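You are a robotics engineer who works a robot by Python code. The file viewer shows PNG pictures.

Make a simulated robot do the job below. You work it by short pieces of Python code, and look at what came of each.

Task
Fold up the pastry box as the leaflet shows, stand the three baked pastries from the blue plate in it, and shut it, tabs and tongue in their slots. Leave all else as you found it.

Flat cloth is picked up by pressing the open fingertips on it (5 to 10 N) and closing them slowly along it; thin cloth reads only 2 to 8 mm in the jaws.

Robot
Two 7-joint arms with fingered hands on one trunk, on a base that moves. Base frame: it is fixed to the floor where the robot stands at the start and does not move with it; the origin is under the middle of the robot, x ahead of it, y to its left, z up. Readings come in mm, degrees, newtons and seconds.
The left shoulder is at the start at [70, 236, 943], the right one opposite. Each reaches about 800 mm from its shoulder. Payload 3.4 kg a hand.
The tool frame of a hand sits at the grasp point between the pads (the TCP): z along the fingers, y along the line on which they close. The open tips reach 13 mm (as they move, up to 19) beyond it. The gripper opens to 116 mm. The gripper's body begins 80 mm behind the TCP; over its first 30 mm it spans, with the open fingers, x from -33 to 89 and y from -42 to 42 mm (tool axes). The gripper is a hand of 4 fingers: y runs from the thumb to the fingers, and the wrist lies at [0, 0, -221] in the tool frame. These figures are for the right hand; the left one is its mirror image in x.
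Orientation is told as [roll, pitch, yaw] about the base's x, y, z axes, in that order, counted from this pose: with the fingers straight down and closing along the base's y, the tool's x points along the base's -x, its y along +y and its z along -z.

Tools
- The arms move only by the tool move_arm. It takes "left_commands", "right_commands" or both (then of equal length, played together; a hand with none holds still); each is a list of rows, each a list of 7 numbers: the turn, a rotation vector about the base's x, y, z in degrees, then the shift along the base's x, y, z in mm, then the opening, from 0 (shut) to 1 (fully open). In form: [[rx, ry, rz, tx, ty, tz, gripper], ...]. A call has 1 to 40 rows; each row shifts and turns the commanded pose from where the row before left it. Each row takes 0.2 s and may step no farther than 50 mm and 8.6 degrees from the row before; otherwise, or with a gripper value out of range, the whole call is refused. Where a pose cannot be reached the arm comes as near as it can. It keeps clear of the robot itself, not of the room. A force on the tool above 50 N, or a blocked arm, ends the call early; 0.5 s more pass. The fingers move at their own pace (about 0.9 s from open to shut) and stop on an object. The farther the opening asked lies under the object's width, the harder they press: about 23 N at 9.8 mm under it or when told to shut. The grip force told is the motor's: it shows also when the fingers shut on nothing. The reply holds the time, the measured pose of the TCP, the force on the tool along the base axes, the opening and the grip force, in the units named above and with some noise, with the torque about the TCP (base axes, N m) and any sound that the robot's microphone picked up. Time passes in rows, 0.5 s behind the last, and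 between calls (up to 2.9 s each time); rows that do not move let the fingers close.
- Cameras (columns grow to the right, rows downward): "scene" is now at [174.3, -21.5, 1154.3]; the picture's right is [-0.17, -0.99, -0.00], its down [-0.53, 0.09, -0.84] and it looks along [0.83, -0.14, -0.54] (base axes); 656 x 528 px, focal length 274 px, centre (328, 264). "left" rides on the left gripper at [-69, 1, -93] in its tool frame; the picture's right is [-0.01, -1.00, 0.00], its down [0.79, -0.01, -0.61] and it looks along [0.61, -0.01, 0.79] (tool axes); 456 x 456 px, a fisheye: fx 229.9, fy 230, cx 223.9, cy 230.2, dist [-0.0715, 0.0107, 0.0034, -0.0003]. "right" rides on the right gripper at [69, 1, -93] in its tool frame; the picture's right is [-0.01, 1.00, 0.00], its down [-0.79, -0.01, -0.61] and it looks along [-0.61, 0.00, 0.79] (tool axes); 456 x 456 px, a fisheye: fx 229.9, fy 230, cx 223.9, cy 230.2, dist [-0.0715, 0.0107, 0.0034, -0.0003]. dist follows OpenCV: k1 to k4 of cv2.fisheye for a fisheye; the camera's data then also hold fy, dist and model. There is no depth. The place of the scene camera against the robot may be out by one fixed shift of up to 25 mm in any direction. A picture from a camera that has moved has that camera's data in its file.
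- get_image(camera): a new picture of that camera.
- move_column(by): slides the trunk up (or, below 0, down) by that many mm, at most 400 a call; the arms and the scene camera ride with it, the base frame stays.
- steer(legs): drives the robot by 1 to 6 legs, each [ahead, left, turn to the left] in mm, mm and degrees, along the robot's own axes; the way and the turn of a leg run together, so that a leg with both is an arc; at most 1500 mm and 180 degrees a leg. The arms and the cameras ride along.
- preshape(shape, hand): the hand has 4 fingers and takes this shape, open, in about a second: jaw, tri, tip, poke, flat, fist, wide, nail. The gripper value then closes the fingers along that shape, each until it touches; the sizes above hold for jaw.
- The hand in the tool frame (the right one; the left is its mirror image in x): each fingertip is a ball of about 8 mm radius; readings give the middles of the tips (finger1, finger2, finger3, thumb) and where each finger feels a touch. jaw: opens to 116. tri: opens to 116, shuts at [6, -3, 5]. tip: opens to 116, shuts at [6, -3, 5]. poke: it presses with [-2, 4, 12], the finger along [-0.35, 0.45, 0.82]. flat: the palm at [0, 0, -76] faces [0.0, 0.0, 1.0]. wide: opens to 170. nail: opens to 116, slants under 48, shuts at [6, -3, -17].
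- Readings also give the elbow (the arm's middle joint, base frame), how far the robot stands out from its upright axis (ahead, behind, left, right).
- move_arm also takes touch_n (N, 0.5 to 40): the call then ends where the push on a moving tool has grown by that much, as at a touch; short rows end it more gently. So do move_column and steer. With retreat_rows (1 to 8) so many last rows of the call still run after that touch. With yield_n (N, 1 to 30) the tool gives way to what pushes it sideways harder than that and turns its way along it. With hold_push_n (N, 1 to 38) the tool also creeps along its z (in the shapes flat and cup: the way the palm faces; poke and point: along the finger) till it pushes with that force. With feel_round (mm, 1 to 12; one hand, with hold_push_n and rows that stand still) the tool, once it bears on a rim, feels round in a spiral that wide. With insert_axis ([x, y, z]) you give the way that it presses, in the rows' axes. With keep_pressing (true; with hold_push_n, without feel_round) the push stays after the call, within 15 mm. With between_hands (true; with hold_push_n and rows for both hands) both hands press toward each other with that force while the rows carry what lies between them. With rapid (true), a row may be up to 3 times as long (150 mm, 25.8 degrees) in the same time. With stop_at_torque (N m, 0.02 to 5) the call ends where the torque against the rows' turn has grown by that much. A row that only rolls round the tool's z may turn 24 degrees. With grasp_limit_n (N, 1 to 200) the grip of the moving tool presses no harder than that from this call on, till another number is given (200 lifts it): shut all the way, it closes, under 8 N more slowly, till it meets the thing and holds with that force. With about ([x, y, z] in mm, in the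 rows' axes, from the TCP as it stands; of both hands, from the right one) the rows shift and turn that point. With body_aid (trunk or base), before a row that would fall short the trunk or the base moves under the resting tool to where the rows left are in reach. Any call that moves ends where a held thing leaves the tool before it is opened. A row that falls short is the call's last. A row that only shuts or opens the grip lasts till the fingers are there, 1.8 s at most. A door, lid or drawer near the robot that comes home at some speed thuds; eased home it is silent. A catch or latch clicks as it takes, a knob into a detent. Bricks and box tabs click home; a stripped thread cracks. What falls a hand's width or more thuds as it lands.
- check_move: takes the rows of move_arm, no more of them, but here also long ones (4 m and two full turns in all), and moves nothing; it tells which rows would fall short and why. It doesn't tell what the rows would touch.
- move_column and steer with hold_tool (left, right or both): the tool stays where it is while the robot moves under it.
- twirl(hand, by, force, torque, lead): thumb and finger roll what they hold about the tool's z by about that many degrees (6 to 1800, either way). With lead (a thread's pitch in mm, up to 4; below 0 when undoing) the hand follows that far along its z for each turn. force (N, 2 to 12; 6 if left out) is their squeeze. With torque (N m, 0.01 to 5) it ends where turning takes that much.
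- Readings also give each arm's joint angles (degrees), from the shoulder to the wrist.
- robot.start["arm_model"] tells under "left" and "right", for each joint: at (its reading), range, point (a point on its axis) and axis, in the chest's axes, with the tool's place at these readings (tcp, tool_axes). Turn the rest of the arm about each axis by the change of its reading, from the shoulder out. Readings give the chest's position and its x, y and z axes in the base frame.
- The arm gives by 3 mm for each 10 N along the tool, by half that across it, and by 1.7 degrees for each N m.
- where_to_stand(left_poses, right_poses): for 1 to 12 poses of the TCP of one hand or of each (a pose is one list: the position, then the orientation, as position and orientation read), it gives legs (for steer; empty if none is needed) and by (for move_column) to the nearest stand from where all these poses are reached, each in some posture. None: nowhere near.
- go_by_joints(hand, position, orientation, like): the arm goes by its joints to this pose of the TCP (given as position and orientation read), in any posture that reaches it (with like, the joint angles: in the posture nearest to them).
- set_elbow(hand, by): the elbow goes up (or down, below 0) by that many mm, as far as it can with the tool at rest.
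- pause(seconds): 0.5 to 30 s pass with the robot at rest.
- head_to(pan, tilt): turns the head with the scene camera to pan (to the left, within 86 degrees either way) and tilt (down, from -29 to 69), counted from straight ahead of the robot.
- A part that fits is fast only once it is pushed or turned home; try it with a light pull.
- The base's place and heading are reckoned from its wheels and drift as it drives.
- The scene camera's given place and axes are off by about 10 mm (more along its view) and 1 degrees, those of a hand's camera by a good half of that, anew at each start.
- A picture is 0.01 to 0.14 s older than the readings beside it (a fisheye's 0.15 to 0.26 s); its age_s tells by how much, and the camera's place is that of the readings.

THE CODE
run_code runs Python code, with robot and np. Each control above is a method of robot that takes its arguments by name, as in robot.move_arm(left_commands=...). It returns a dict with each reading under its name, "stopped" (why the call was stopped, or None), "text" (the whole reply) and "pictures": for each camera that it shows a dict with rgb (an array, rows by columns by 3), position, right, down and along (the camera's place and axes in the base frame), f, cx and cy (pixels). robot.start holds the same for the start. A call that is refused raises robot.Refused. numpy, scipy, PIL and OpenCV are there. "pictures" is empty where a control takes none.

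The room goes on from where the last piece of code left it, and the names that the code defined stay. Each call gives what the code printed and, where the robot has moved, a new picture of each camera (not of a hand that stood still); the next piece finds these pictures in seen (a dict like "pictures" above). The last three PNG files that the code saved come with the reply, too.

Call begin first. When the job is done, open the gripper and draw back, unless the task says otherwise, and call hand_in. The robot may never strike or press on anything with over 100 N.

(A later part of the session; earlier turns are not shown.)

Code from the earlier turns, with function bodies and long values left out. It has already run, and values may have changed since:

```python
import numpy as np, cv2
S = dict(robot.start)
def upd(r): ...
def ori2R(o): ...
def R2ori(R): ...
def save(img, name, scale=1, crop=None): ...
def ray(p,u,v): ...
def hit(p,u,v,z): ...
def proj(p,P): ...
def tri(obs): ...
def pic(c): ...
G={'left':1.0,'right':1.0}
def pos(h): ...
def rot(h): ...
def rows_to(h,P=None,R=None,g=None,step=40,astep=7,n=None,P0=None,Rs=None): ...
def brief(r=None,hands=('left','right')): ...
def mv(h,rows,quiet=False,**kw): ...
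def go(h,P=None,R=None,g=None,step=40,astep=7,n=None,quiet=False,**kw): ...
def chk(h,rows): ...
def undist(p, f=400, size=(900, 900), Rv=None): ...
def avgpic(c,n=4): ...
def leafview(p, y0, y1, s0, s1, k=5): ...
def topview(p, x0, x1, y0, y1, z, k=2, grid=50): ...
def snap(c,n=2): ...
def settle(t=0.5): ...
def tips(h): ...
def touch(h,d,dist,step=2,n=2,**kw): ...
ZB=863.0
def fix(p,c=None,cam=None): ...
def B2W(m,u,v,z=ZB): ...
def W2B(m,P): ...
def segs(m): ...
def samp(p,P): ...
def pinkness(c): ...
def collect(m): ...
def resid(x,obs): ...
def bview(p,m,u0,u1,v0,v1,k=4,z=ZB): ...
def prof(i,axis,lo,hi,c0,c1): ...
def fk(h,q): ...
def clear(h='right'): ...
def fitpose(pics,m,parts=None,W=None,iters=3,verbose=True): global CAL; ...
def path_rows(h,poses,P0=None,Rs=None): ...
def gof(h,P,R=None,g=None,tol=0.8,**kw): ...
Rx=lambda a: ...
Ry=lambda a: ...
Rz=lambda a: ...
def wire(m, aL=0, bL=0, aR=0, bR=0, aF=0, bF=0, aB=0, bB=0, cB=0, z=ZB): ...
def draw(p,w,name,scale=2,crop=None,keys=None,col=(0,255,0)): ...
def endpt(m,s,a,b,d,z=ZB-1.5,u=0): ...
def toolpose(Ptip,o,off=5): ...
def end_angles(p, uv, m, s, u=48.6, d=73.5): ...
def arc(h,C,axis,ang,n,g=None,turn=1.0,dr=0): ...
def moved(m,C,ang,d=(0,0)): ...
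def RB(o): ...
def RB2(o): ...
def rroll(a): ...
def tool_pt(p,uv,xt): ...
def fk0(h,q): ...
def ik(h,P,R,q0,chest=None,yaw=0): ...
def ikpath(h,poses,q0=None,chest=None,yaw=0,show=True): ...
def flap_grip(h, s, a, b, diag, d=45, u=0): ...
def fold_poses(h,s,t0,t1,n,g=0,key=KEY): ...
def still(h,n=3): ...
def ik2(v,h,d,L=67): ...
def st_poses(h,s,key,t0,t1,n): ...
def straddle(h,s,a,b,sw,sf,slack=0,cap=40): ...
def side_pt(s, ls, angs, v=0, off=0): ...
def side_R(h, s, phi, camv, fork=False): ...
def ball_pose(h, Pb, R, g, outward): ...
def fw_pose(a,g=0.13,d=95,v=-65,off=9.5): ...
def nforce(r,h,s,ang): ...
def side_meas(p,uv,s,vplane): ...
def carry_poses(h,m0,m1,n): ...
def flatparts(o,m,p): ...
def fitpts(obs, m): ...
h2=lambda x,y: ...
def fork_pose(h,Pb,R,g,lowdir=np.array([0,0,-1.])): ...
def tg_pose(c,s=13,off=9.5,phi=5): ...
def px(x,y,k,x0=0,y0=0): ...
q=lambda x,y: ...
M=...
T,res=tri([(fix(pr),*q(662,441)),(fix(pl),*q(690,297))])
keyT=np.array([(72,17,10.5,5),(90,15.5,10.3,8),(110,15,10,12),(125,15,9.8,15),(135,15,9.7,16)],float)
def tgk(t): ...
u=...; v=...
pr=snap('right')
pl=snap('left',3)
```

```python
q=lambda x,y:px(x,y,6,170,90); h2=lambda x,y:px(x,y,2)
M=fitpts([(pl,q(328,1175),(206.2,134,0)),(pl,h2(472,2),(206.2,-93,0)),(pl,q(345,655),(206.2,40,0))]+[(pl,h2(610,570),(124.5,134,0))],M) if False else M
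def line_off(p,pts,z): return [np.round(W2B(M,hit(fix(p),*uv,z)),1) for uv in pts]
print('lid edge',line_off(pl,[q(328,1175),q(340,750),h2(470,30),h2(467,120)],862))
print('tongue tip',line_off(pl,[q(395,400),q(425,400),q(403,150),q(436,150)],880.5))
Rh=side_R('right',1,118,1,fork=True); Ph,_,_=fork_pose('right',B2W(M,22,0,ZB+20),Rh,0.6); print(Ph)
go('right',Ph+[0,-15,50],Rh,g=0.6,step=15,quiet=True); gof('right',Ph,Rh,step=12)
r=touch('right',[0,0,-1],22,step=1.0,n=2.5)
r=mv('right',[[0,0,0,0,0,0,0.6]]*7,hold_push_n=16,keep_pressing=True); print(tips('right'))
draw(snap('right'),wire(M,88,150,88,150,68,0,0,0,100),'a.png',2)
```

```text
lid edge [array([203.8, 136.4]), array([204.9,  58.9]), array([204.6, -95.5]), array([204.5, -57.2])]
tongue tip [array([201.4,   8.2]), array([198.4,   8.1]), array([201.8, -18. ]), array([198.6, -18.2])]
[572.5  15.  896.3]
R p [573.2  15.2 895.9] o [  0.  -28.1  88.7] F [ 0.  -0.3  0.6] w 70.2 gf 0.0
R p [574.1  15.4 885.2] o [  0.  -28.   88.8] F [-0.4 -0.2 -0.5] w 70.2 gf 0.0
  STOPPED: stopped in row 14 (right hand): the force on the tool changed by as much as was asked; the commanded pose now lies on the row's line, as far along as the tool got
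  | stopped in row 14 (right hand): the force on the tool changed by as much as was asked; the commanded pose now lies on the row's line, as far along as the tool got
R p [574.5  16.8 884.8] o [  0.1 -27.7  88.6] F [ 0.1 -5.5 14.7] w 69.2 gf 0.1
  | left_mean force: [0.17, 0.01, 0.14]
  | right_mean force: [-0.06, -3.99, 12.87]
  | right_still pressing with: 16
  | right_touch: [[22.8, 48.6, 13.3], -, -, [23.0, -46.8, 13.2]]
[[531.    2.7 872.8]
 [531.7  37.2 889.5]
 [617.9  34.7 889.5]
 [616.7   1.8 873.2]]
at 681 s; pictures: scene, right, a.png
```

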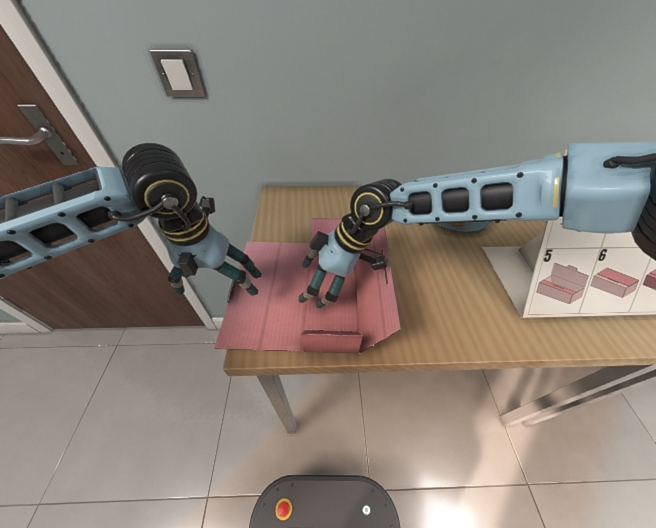

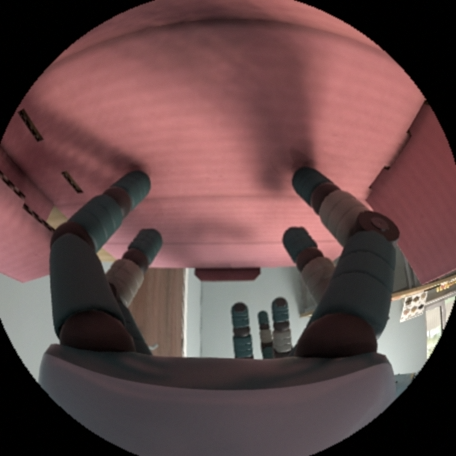

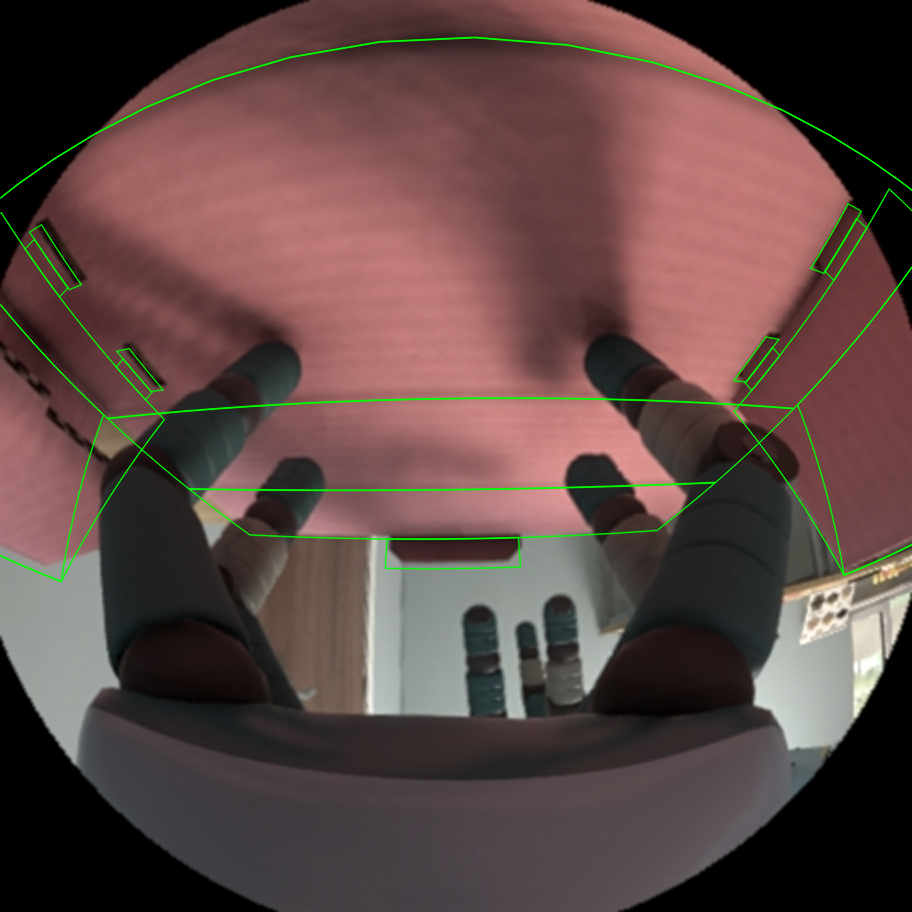

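```python
mv('right',[[0,0,0,0,0,5,0.6],[0,0,0,0,3,30,0.6],[0,0,0,0,3,40,0.6],[0,0,0,0,0,40,0.6]],quiet=True)
go('right',B2W(M,0,-30,1000),side_R('right',1,100,1,fork=True),g=0.9,step=25,quiet=True); settle()
pr=snap('right',3); draw(pr,wire(M,88,150,88,150,68,0,0,0,100),'a.png',2)
go('left',[640,150,905],side_R('left',1,55,-1,fork=True)@Rz(180) if False else side_R('left',1,50,-1),step=20); settle()
pl=snap('left',3); draw(pl,None,'b.png',2); draw(snap('scene'),None,'c.png',7,crop=(270,200,420,370))
```

```text
L p [641.8 148.9 905.1] o [-39.9   0.1  -1.3] F [ 0.3  0.5 -0.8] w 115.7 gf 0.0
at 686 s; pictures: scene, right, left, a.png, b.png, c.png
```

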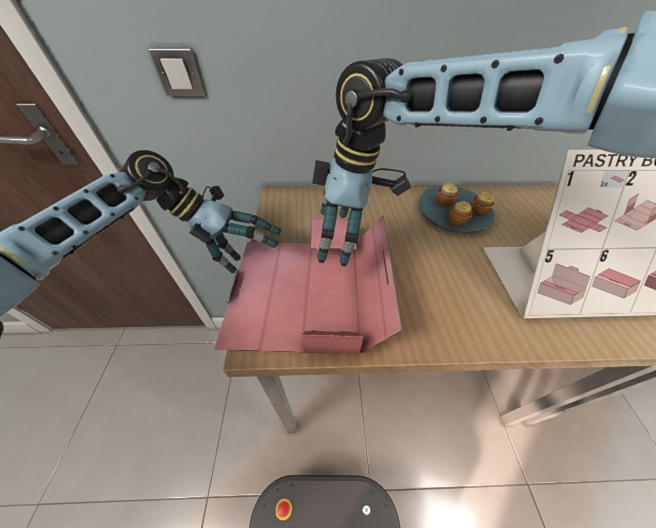

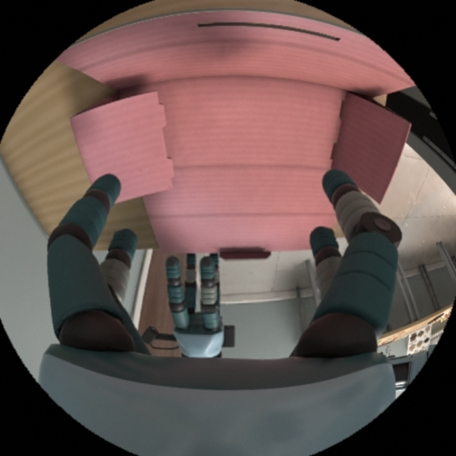

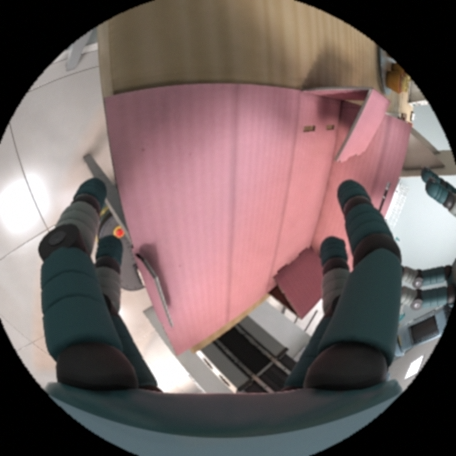

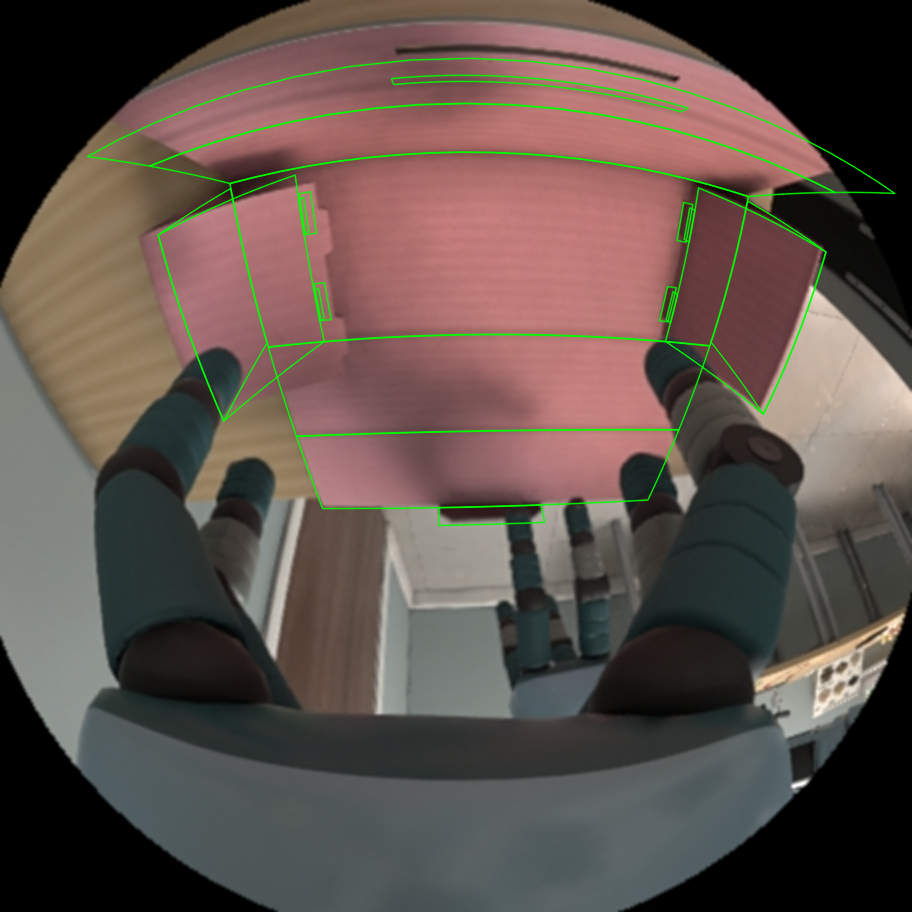

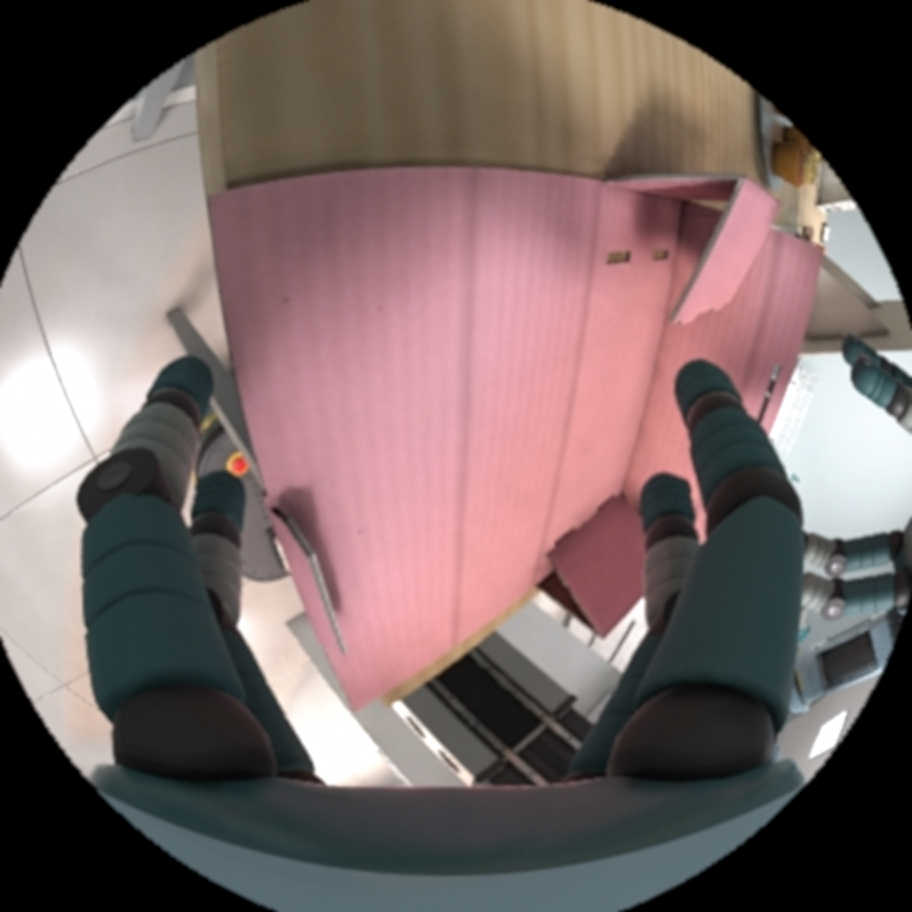

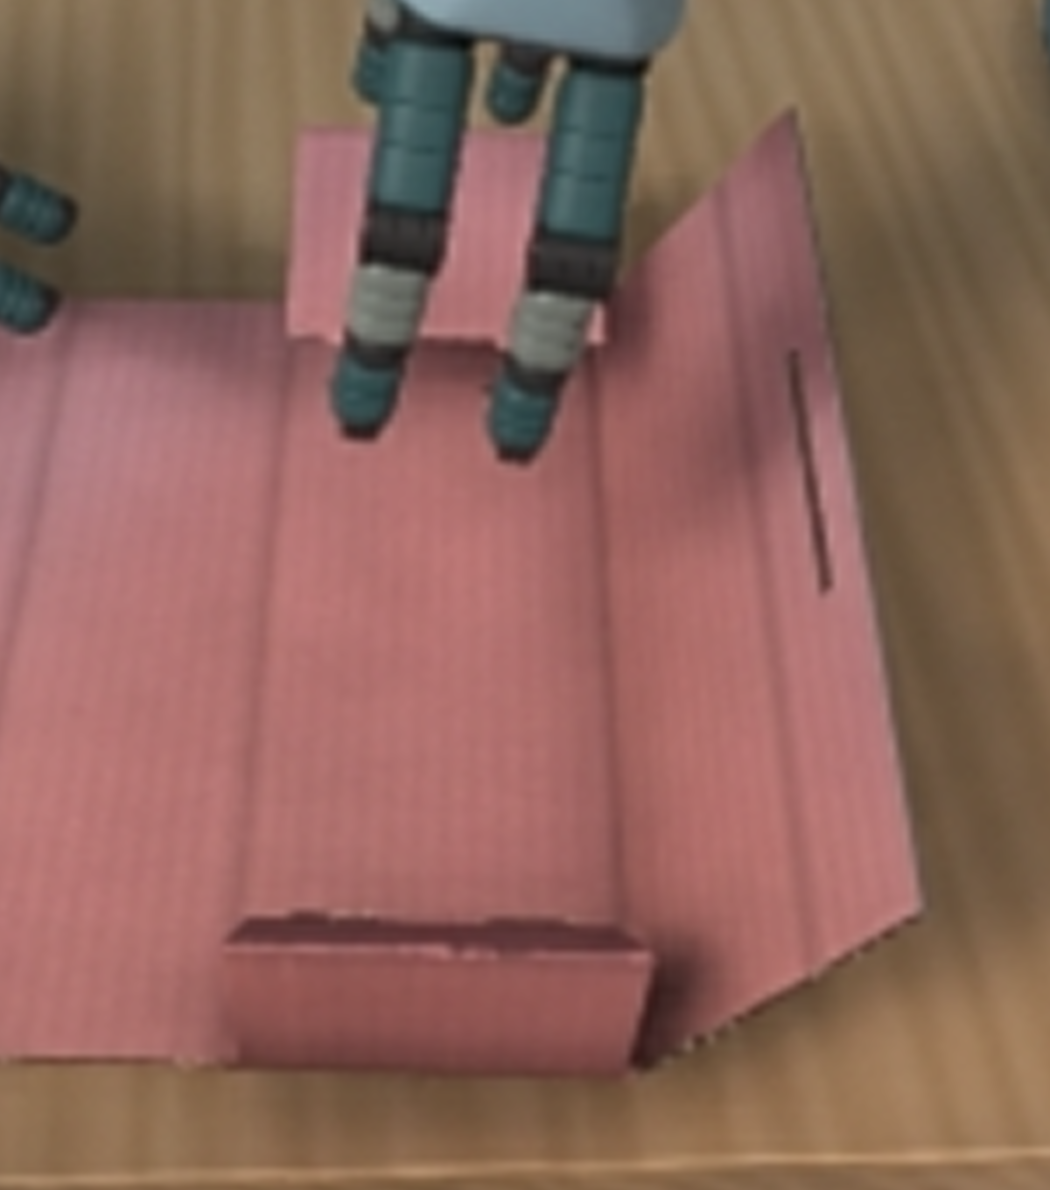

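```python
go('left',[590,130,960],side_R('left',1,65,-1),g=0.7,step=20,quiet=True)
go('right',B2W(M,0,-70,1000),RB([0,0,0]),g=0.9,step=25,quiet=True)
r=upd(robot.steer(legs=[[95,0,0]],hold_tool='both')); brief(r); print(S['robot x, y, heading'])
r=upd(robot.move_column(by=40,hold_tool='both'))
r=upd(robot.head_to(pan=0,tilt=56))
go('left',B2W(M,105,15,960),side_R('left',1,62,1,fork=True),g=0.7,step=20); settle(); print(S['left_joint angles']); clear()
pl=snap('left'); pr=snap('right'); draw(pl,wire(M,88,150,80,117,60,0,0,0,100),'a.png',2); draw(pr,wire(M,88,150,80,117,60,0,0,0,100),'b.png',2)
```

```text
L p [592.3 128.2 961.2] o [-24.8  -0.3  -1.2] F [-0.6 -0.6 -0.1] w 82.7 gf 0.1
R p [ 645.6  -20.7 1003. ] o [-0.3  0.2 88.7] F [0.  0.1 0.2] w 105.1 gf 0.1
[173.0, -14.1, -0.4]
L p [559.7  82.6 960.3] o [  0.  -28.3 -90.8] F [ 0.1 -0.3 -0.4] w 82.7 gf 0.0
[66.8, 60.6, -72.6, 125.9, -87.4, 69.1, -119.4]
right axis dist to leaflet (upper, fore, hand) [292. 285. 362.] elbow [483.1, -261.0, 1332.0] q [123.4, 6.7, -125.4, 87.3, -52.1, 66.1, 62.7]
at 697 s; pictures: scene, right, left, a.png, b.png
```

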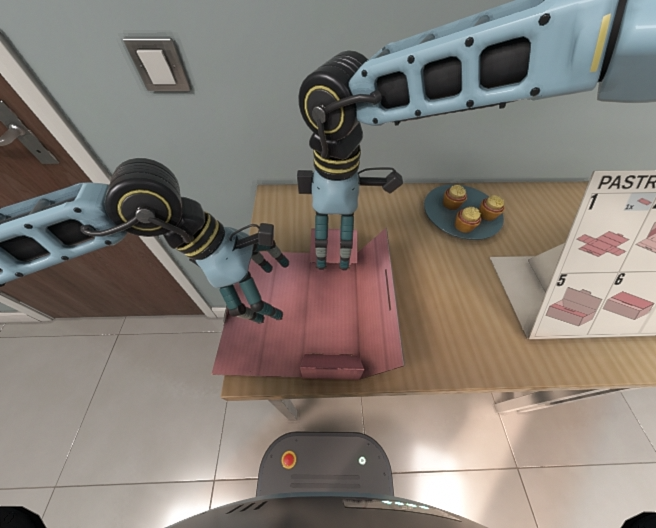

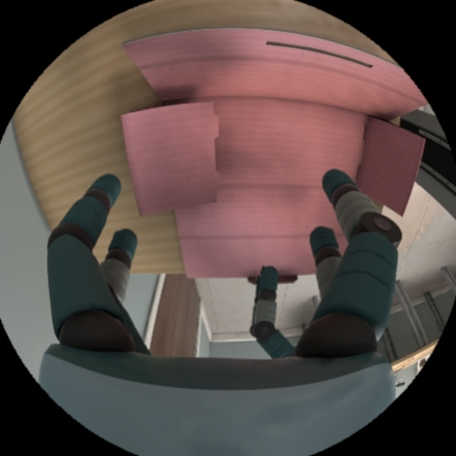

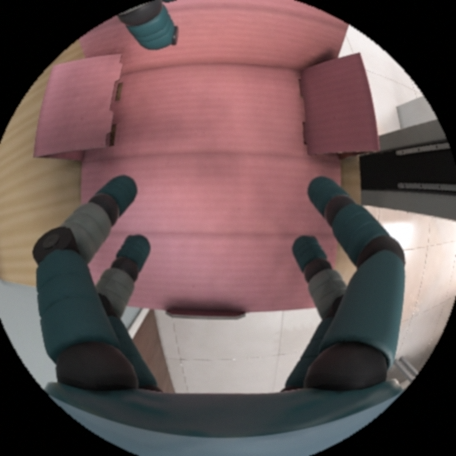

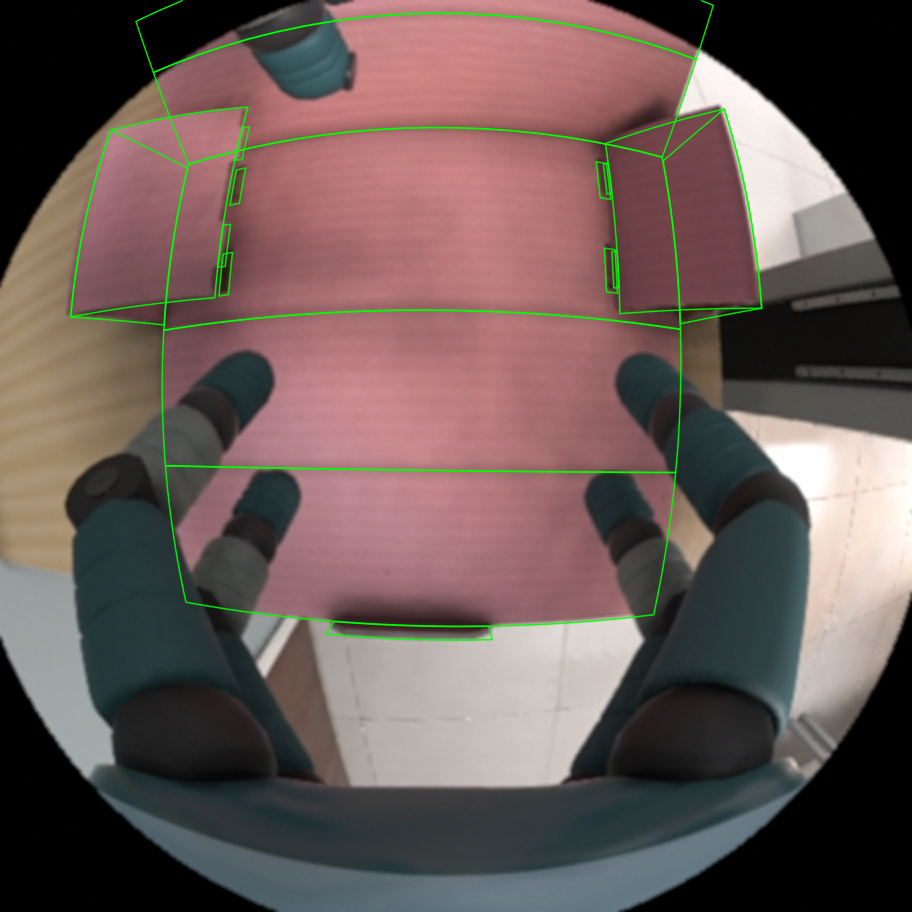

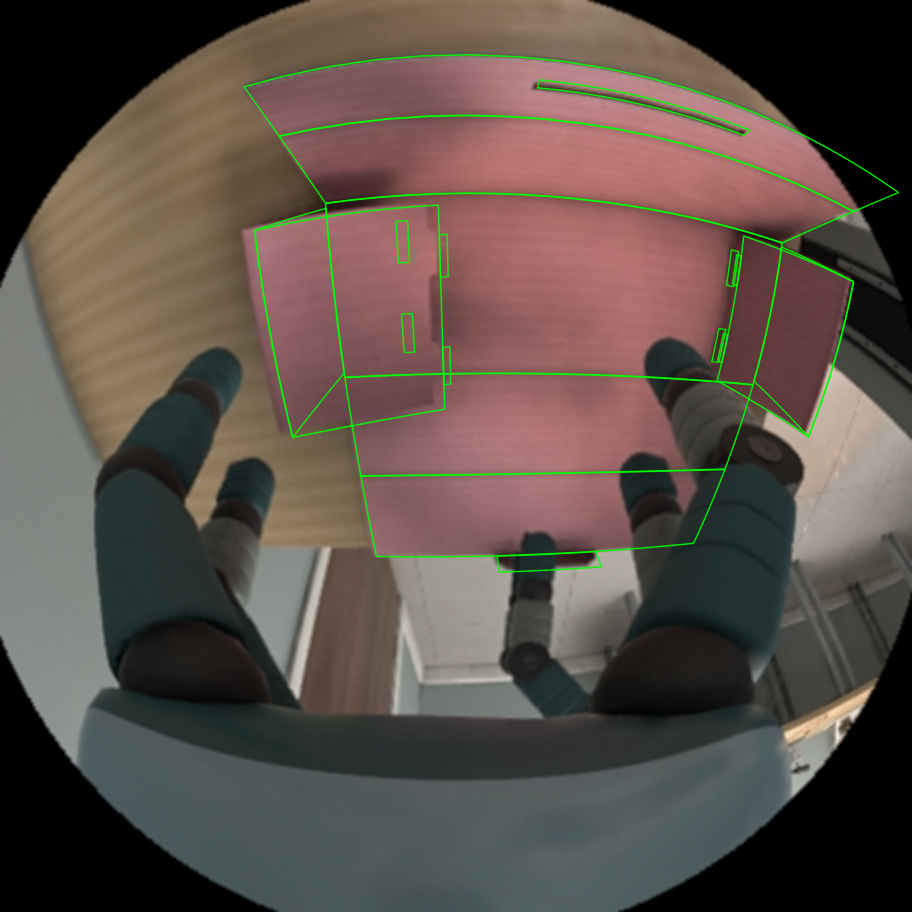

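```python
import inspect
print(M, G, pos('left'), pos('right'))
```

```text
[571.8 -21.4  88.8 133.9 158.1 206.2  48.6  95.3  26.  144. ] {'left': 0.7, 'right': 0.9} [559.6  82.4 960.4] [ 644.7  -22.6 1003.4]
at 697 s; pictures: none, as the robot has not moved
```

```python
ps=snap('scene',3); pl=snap('left',2); pr=snap('right',2)
W0=wire(M,aL=93,bL=143,aR=78,bR=115,aF=60,cB=100)
draw(ps,W0,'a.png',2)
draw(pl,W0,'b.png',2)
draw(pr,W0,'c.png',2)
```

```text
at 697 s; pictures: a.png, b.png, c.png
```

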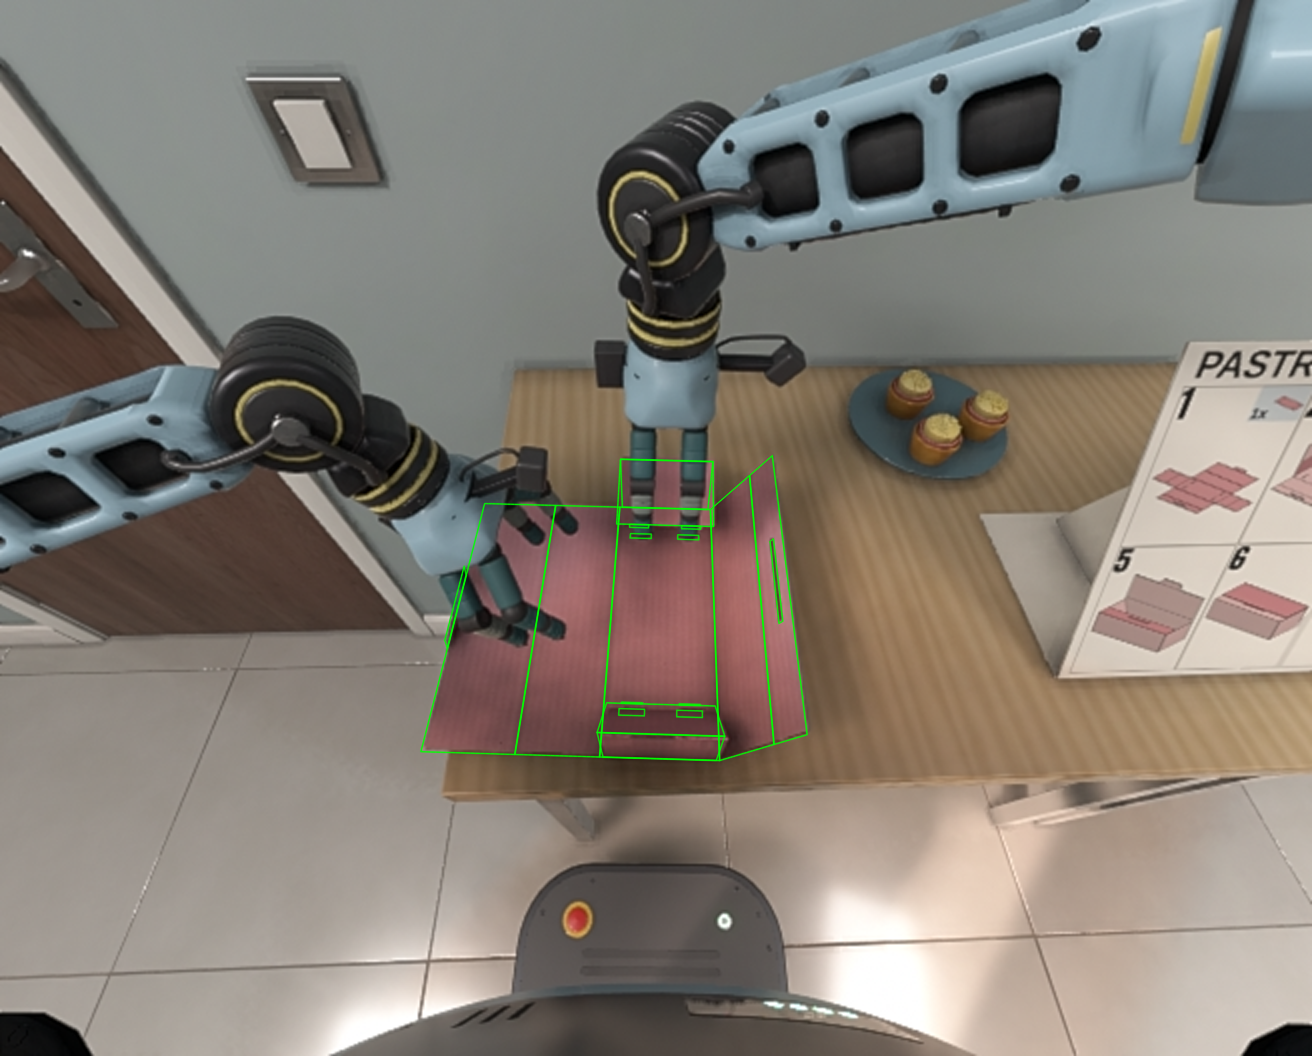

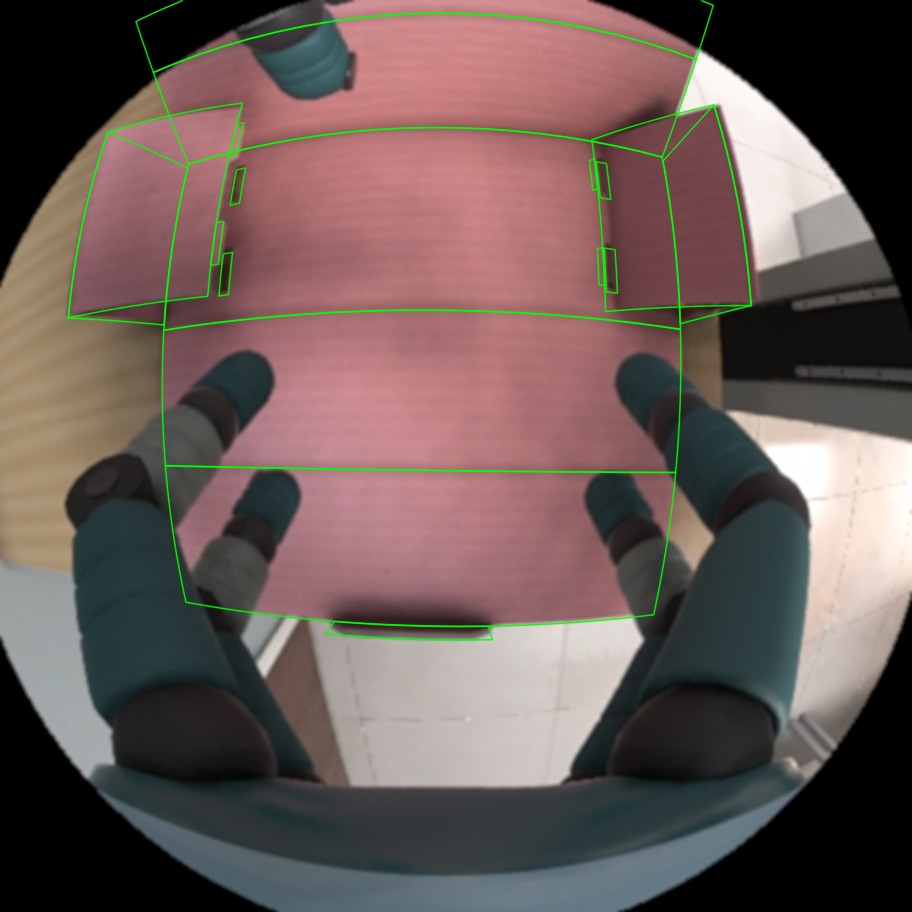

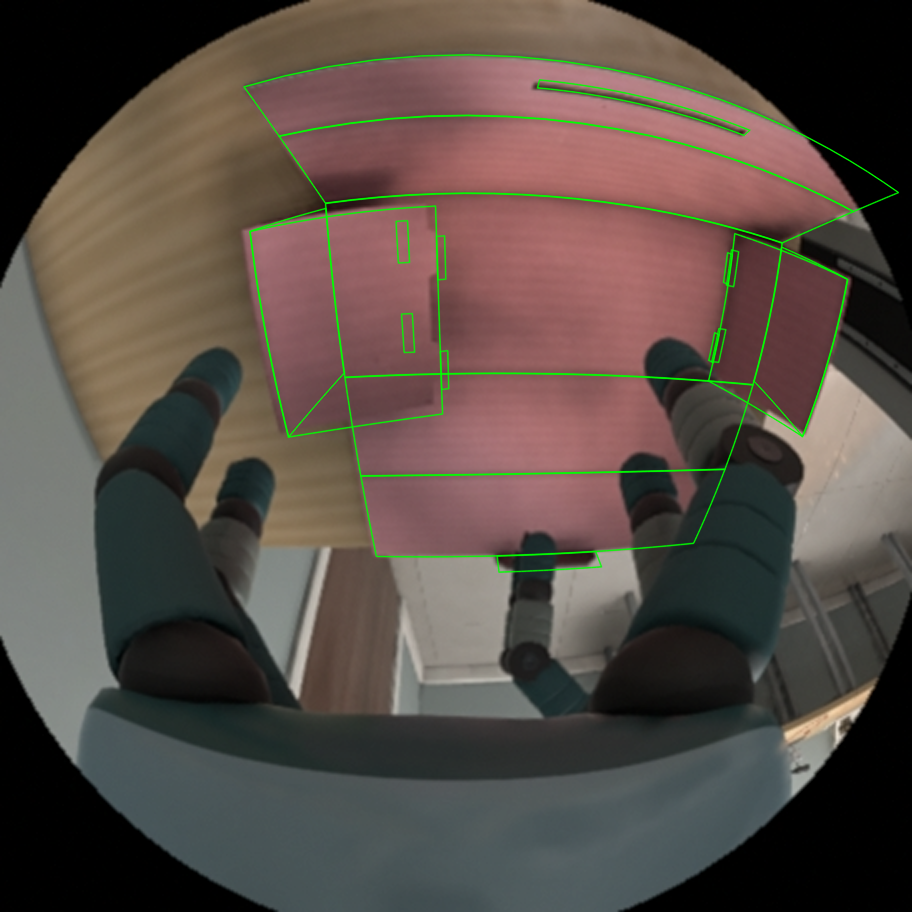

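```python
Rl=side_R('left',1,62,1,fork=True)
P,R,g=fork_pose('left',B2W(M,105,35,ZB+8+12),Rl,0.7)
r=gof('left',P,R,g)
r=touch('left',[0,0,-1],22,step=1,n=2.5)
r=mv('left',[[0,0,0,0,0,0,G['left']]]*7,hold_push_n=12,keep_pressing=True)
print(tips('left'))
def wall_push(s,a,g,sw=55,slack=0,tilt=0):
    a_=np.radians(a); o=sw*np.array([np.cos(a_),np.sin(a_)])+(9.5+slack)*np.array([np.sin(a_),-np.cos(a_)])
    Pb=B2W(M,0,s*(134+o[0]),ZB-1.5); Pb[2]+=o[1]
    R=RB([s*tilt,0,0]); out=Rz(M[2])@np.array([0,s,0.])
    return ball_pose('right',Pb,R,g,out)
P,R,g=wall_push(-1,78,0.95,slack=9)
print(P)
r=gof('right',P+[0,0,45],R,g)
ps=snap('scene',2); pl=snap('left',2); pr=snap('right',2)
draw(ps,W0,'a.png',2,crop=(200,130,480,400))
draw(pl,W0,'b.png',2)
draw(pr,W0,'c.png',2)
```

```text
L p [536.7  69.7 896.2] o [  0.2 -27.9 -91.5] F [-0.4 -0.4  0. ] w 82.7 gf 0.0
L p [536.8  68.6 885. ] o [ -0.1 -28.2 -91.4] F [-0.1  0.9 -0.4] w 81.5 gf 0.0
  STOPPED: stopped in row 15 (left hand): the force on the tool changed by as much as was asked; the commanded pose now lies on the row's line, as far along as the tool got
  | stopped in row 15 (left hand): the force on the tool changed by as much as was asked; the commanded pose now lies on the row's line, as far along as the tool got
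L p [538.4  68.  884.2] o [  0.1 -27.9 -91.4] F [-0.3  3.5 11.3] w 81.9 gf 0.1
  | left_mean force: [0.09, 2.43, 10.61]
  | left_still pressing with: 12
  | left_touch: [-, [22.5, 54.0, 11.7], [22.8, -54.7, 11.8], -]
  | right_mean force: [0.12, 0.0, 0.05]
[[586.1  48.  888.5]
 [587.6  80.9 871.6]
 [489.8  83.3 871.2]
 [488.8  50.7 888.4]]
[672.2 -23.5 916.5]
R p [671.8 -24.8 962.3] o [-0.3  0.3 88.7] F [ 0.2 -1.   0.6] w 111.3 gf 0.1
  | left_still pressing with: 12
  | left_touch: [-, [23.4, 53.9, 11.8], [22.8, -54.4, 11.8], -]
at 708 s; pictures: scene, right, left, a.png, b.png, c.png
```

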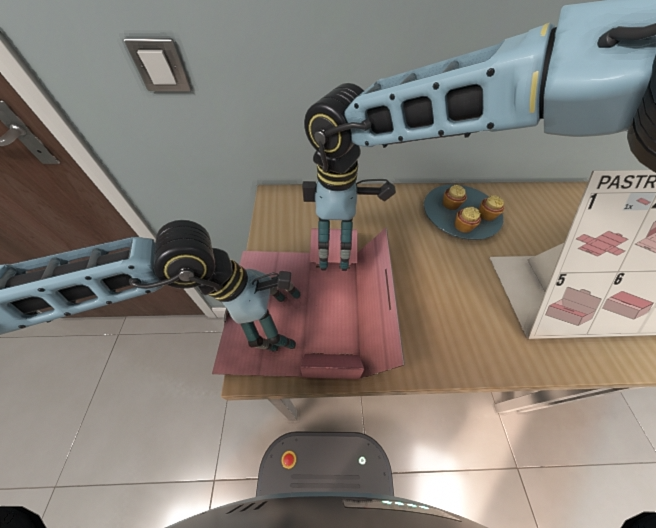

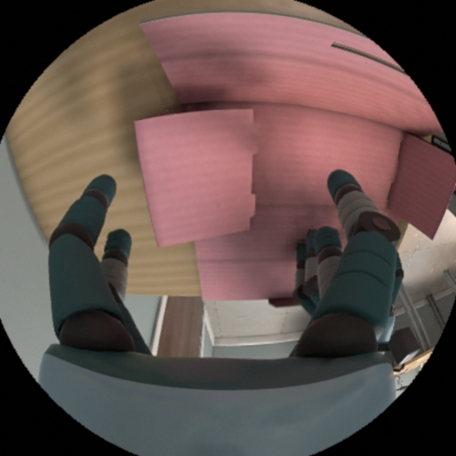

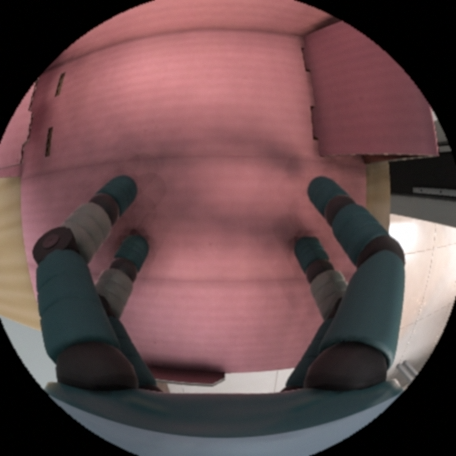

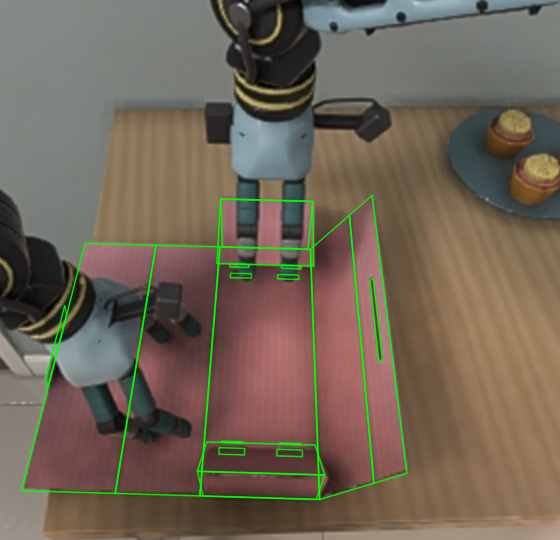

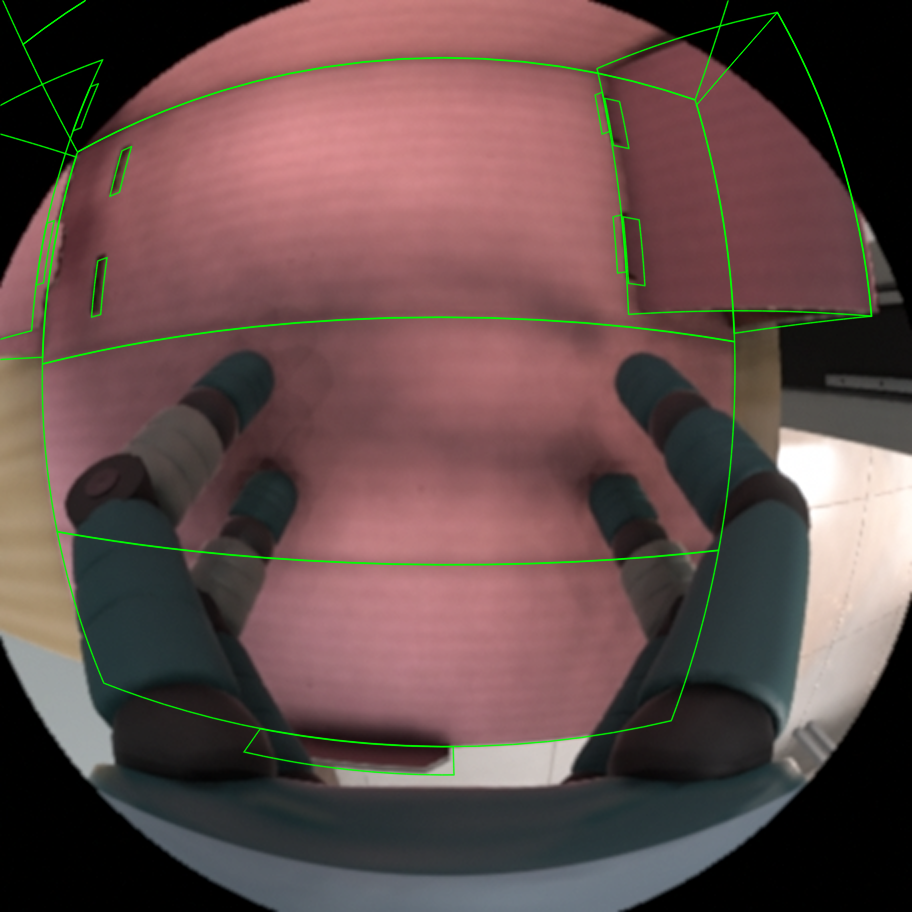

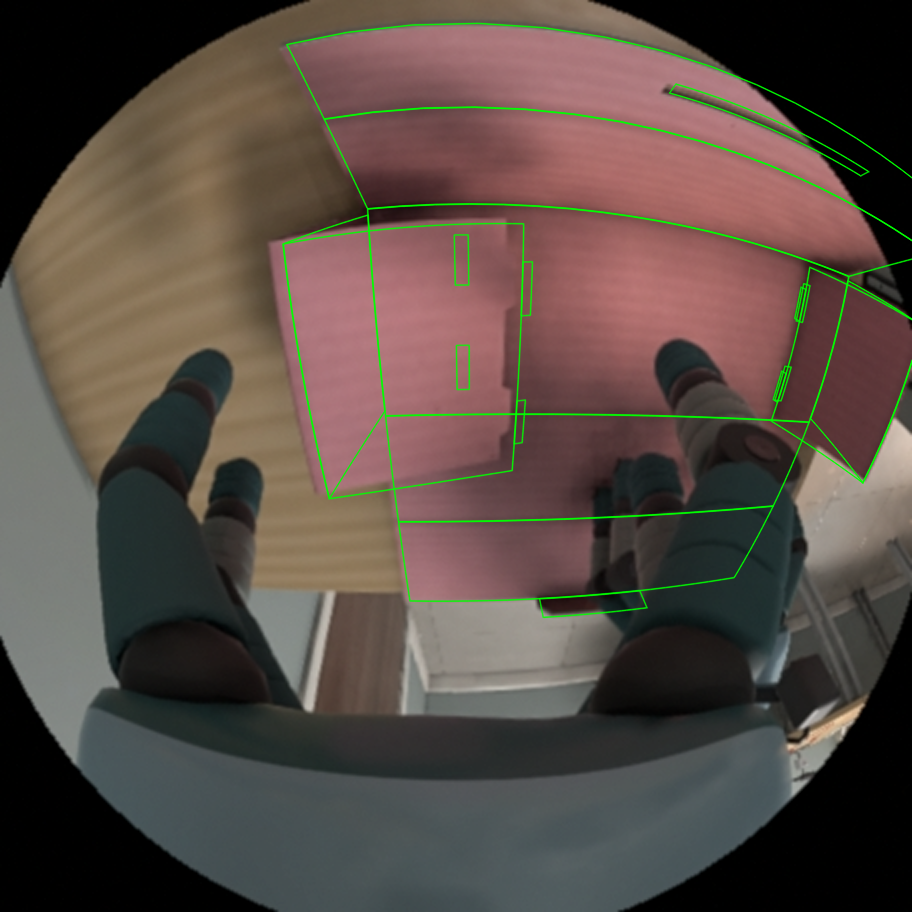

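```python
P,R,g=wall_push(-1,73,0.9,slack=9)
r=go('right',P+[0,0,40],R,g,quiet=True)
r=go('right',P,R,g,step=8,touch_n=3)
if not r['stopped']:
    poses=[wall_push(-1,a,np.interp(a,[75,128],[0.9,0.5]),sw=53) for a in np.arange(75,129,3.5)]
    r=mv('right',path_rows('right',poses)+[[0,0,0,0,0,0,poses[-1][2]]]*3,touch_n=8)
    print(r.get('heard'))
pl=snap('left',2); pr=snap('right',2)
W0=wire(M,aL=93,bL=143,aR=127.5,bR=97,aF=60,cB=100)
draw(pl,W0,'b.png',2)
draw(pr,W0,'c.png',2)
```

```text
R p [679.9 -23.6 915. ] o [ 0.2 -0.1 88.7] F [-0.3  0.7  0.3] w 105.4 gf 0.1
  | left_still pressing with: 12
  | left_touch: [-, [23.1, 54.0, 11.8], [23.1, -54.7, 12.4], -]
R p [645.8 -21.5 914.8] o [-0.4  0.  88.7] F [ 1.9 -0.9  2.7] w 38.4 gf 0.9
  | left_mean force: [-0.98, 2.52, 12.11]
  | left_still pressing with: 12
  | left_touch: [-, [23.6, 53.9, 13.2], [23.5, -52.5, 12.2], -]
  | right_mean force: [3.75, -1.15, 1.66]
  | right_touch: [-, -, [-19.0, -22.5, 8.8], [17.6, -22.1, 8.6]]
None
at 716 s; pictures: scene, right, b.png, c.png
```

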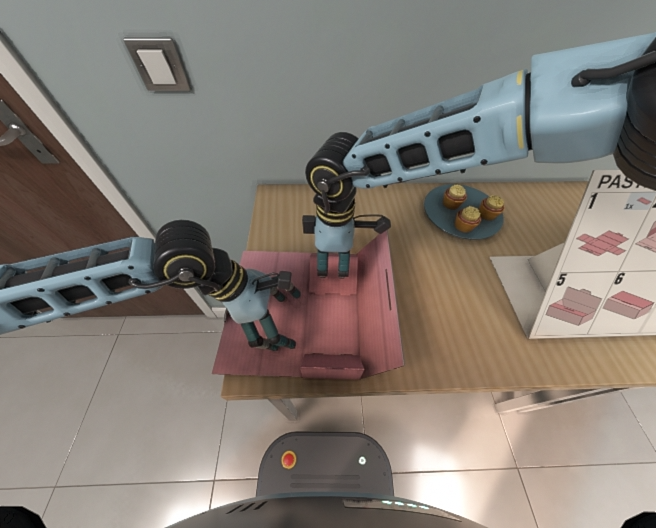

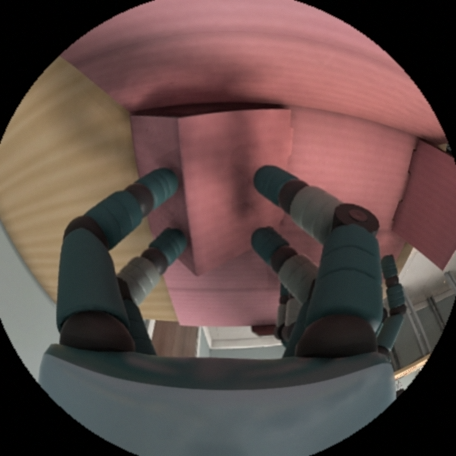

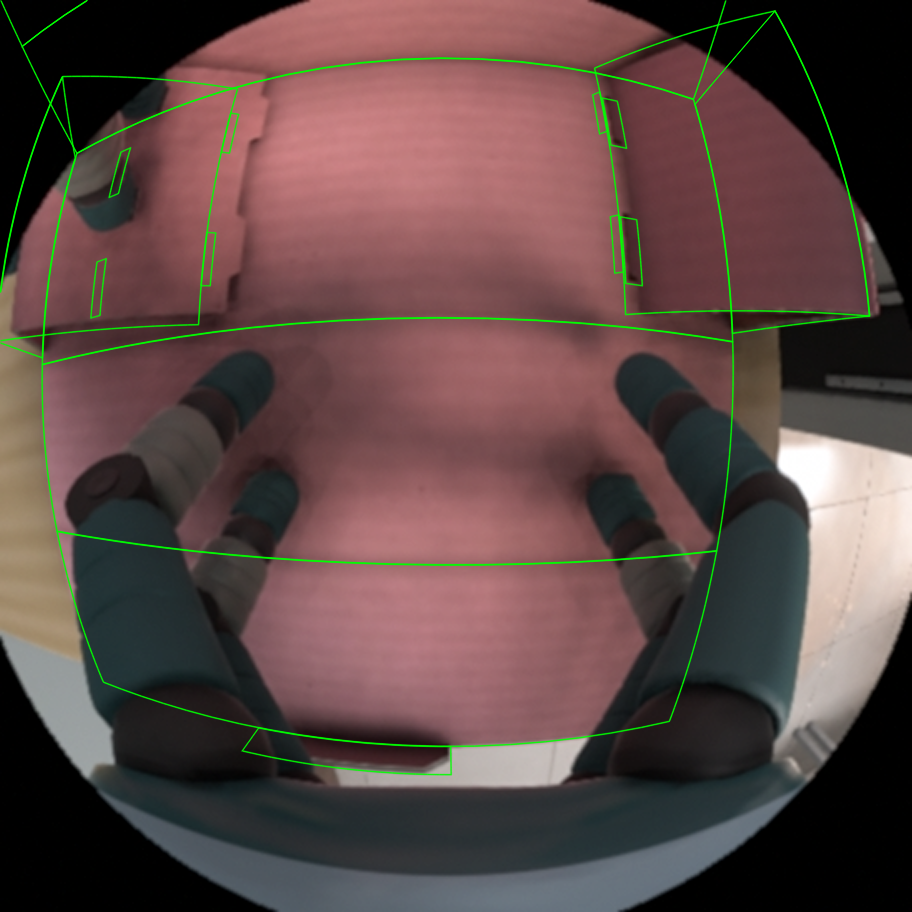

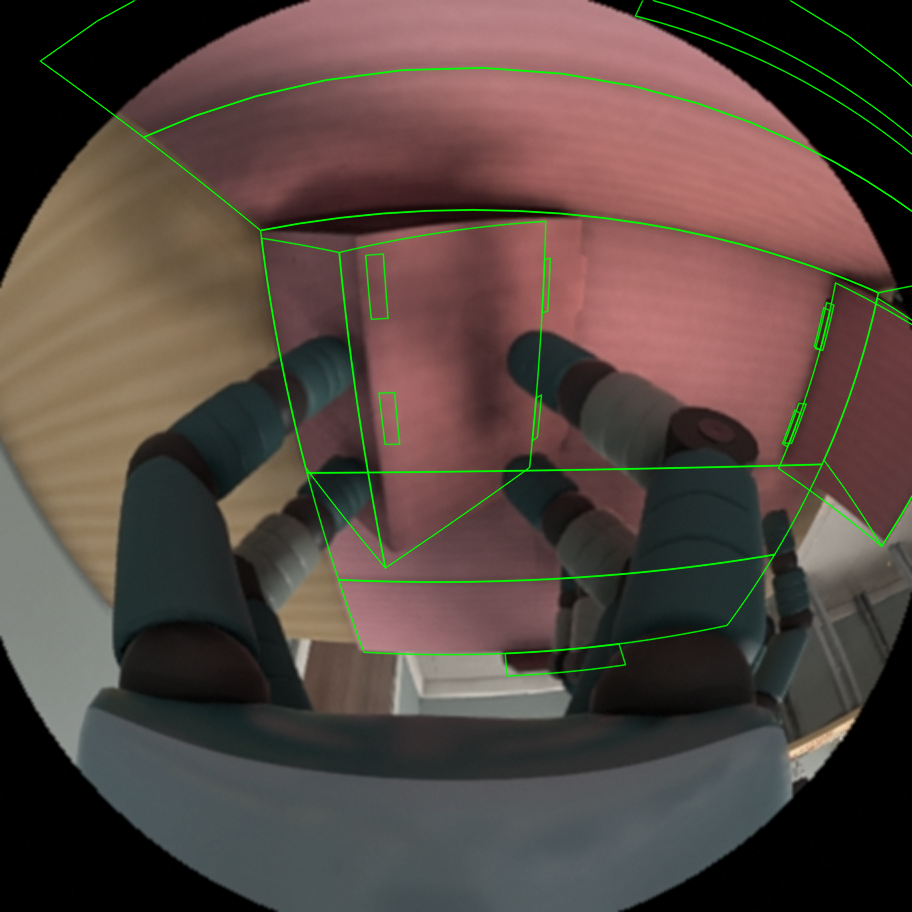

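```python
r=settle(6); brief(r,['right'])
print(tips('right'))
poses=[wall_push(-1,a,np.interp(a,[82,128],[0.9,0.5]),sw=53) for a in np.arange(124,81,-6)]
r=mv('right',path_rows('right',poses)+[[0,0,0,0,0,0,poses[-1][2]]]*3)
r=settle(2); brief(r,['right'])
pl=snap('left',2); pr=snap('right',2)
W0=wire(M,aL=93,bL=143,aR=100,bR=108,aF=60,cB=100)
draw(pl,W0,'b.png',2)
draw(pr,W0,'c.png',2)
```

```text
R p [643.8 -21.6 916. ] o [-0.3  0.1 88.7] F [ 2.5 -1.4  2.1] w 38.9 gf 0.5
  | left_mean force: [-0.62, 2.11, 12.45]
  | left_still pressing with: 12
  | left_touch: [-, [22.1, 53.4, 12.1], [22.8, -52.8, 12.7], -]
  | right_mean force: [2.4, -0.77, 2.26]
  | right_touch: [-, -, [-18.9, -24.4, 8.5], [17.7, -24.1, 8.5]]
[[617.7 -40.2 911.5]
 [618.2  -1.3 912.1]
 [673.5  -2.9 911.1]
 [672.7 -39.6 910.8]]
R p [661.5 -25.3 916.6] o [-0.2  0.1 88.8] F [0.2 0.  0.2] w 104.2 gf 0.0
  | left_mean force: [-0.74, 1.81, 12.02]
  | left_still pressing with: 12
  | left_touch: [-, [23.8, 53.8, 11.2], [23.6, -52.8, 13.2], -]
  | right_mean force: [-0.04, 0.22, -0.35]
R p [661.2 -25.4 916.5] o [-0.2  0.1 88.7] F [ 0.2  0.2 -0.5] w 104.2 gf 0.0
  | left_mean force: [-0.5, 1.73, 12.24]
  | left_still pressing with: 12
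  | left_touch: [-, [22.9, 54.2, 12.1], [22.9, -53.3, 13.0], -]
  | right_mean force: [-0.07, 0.02, -0.11]
at 727 s; pictures: scene, right, b.png, c.png
```

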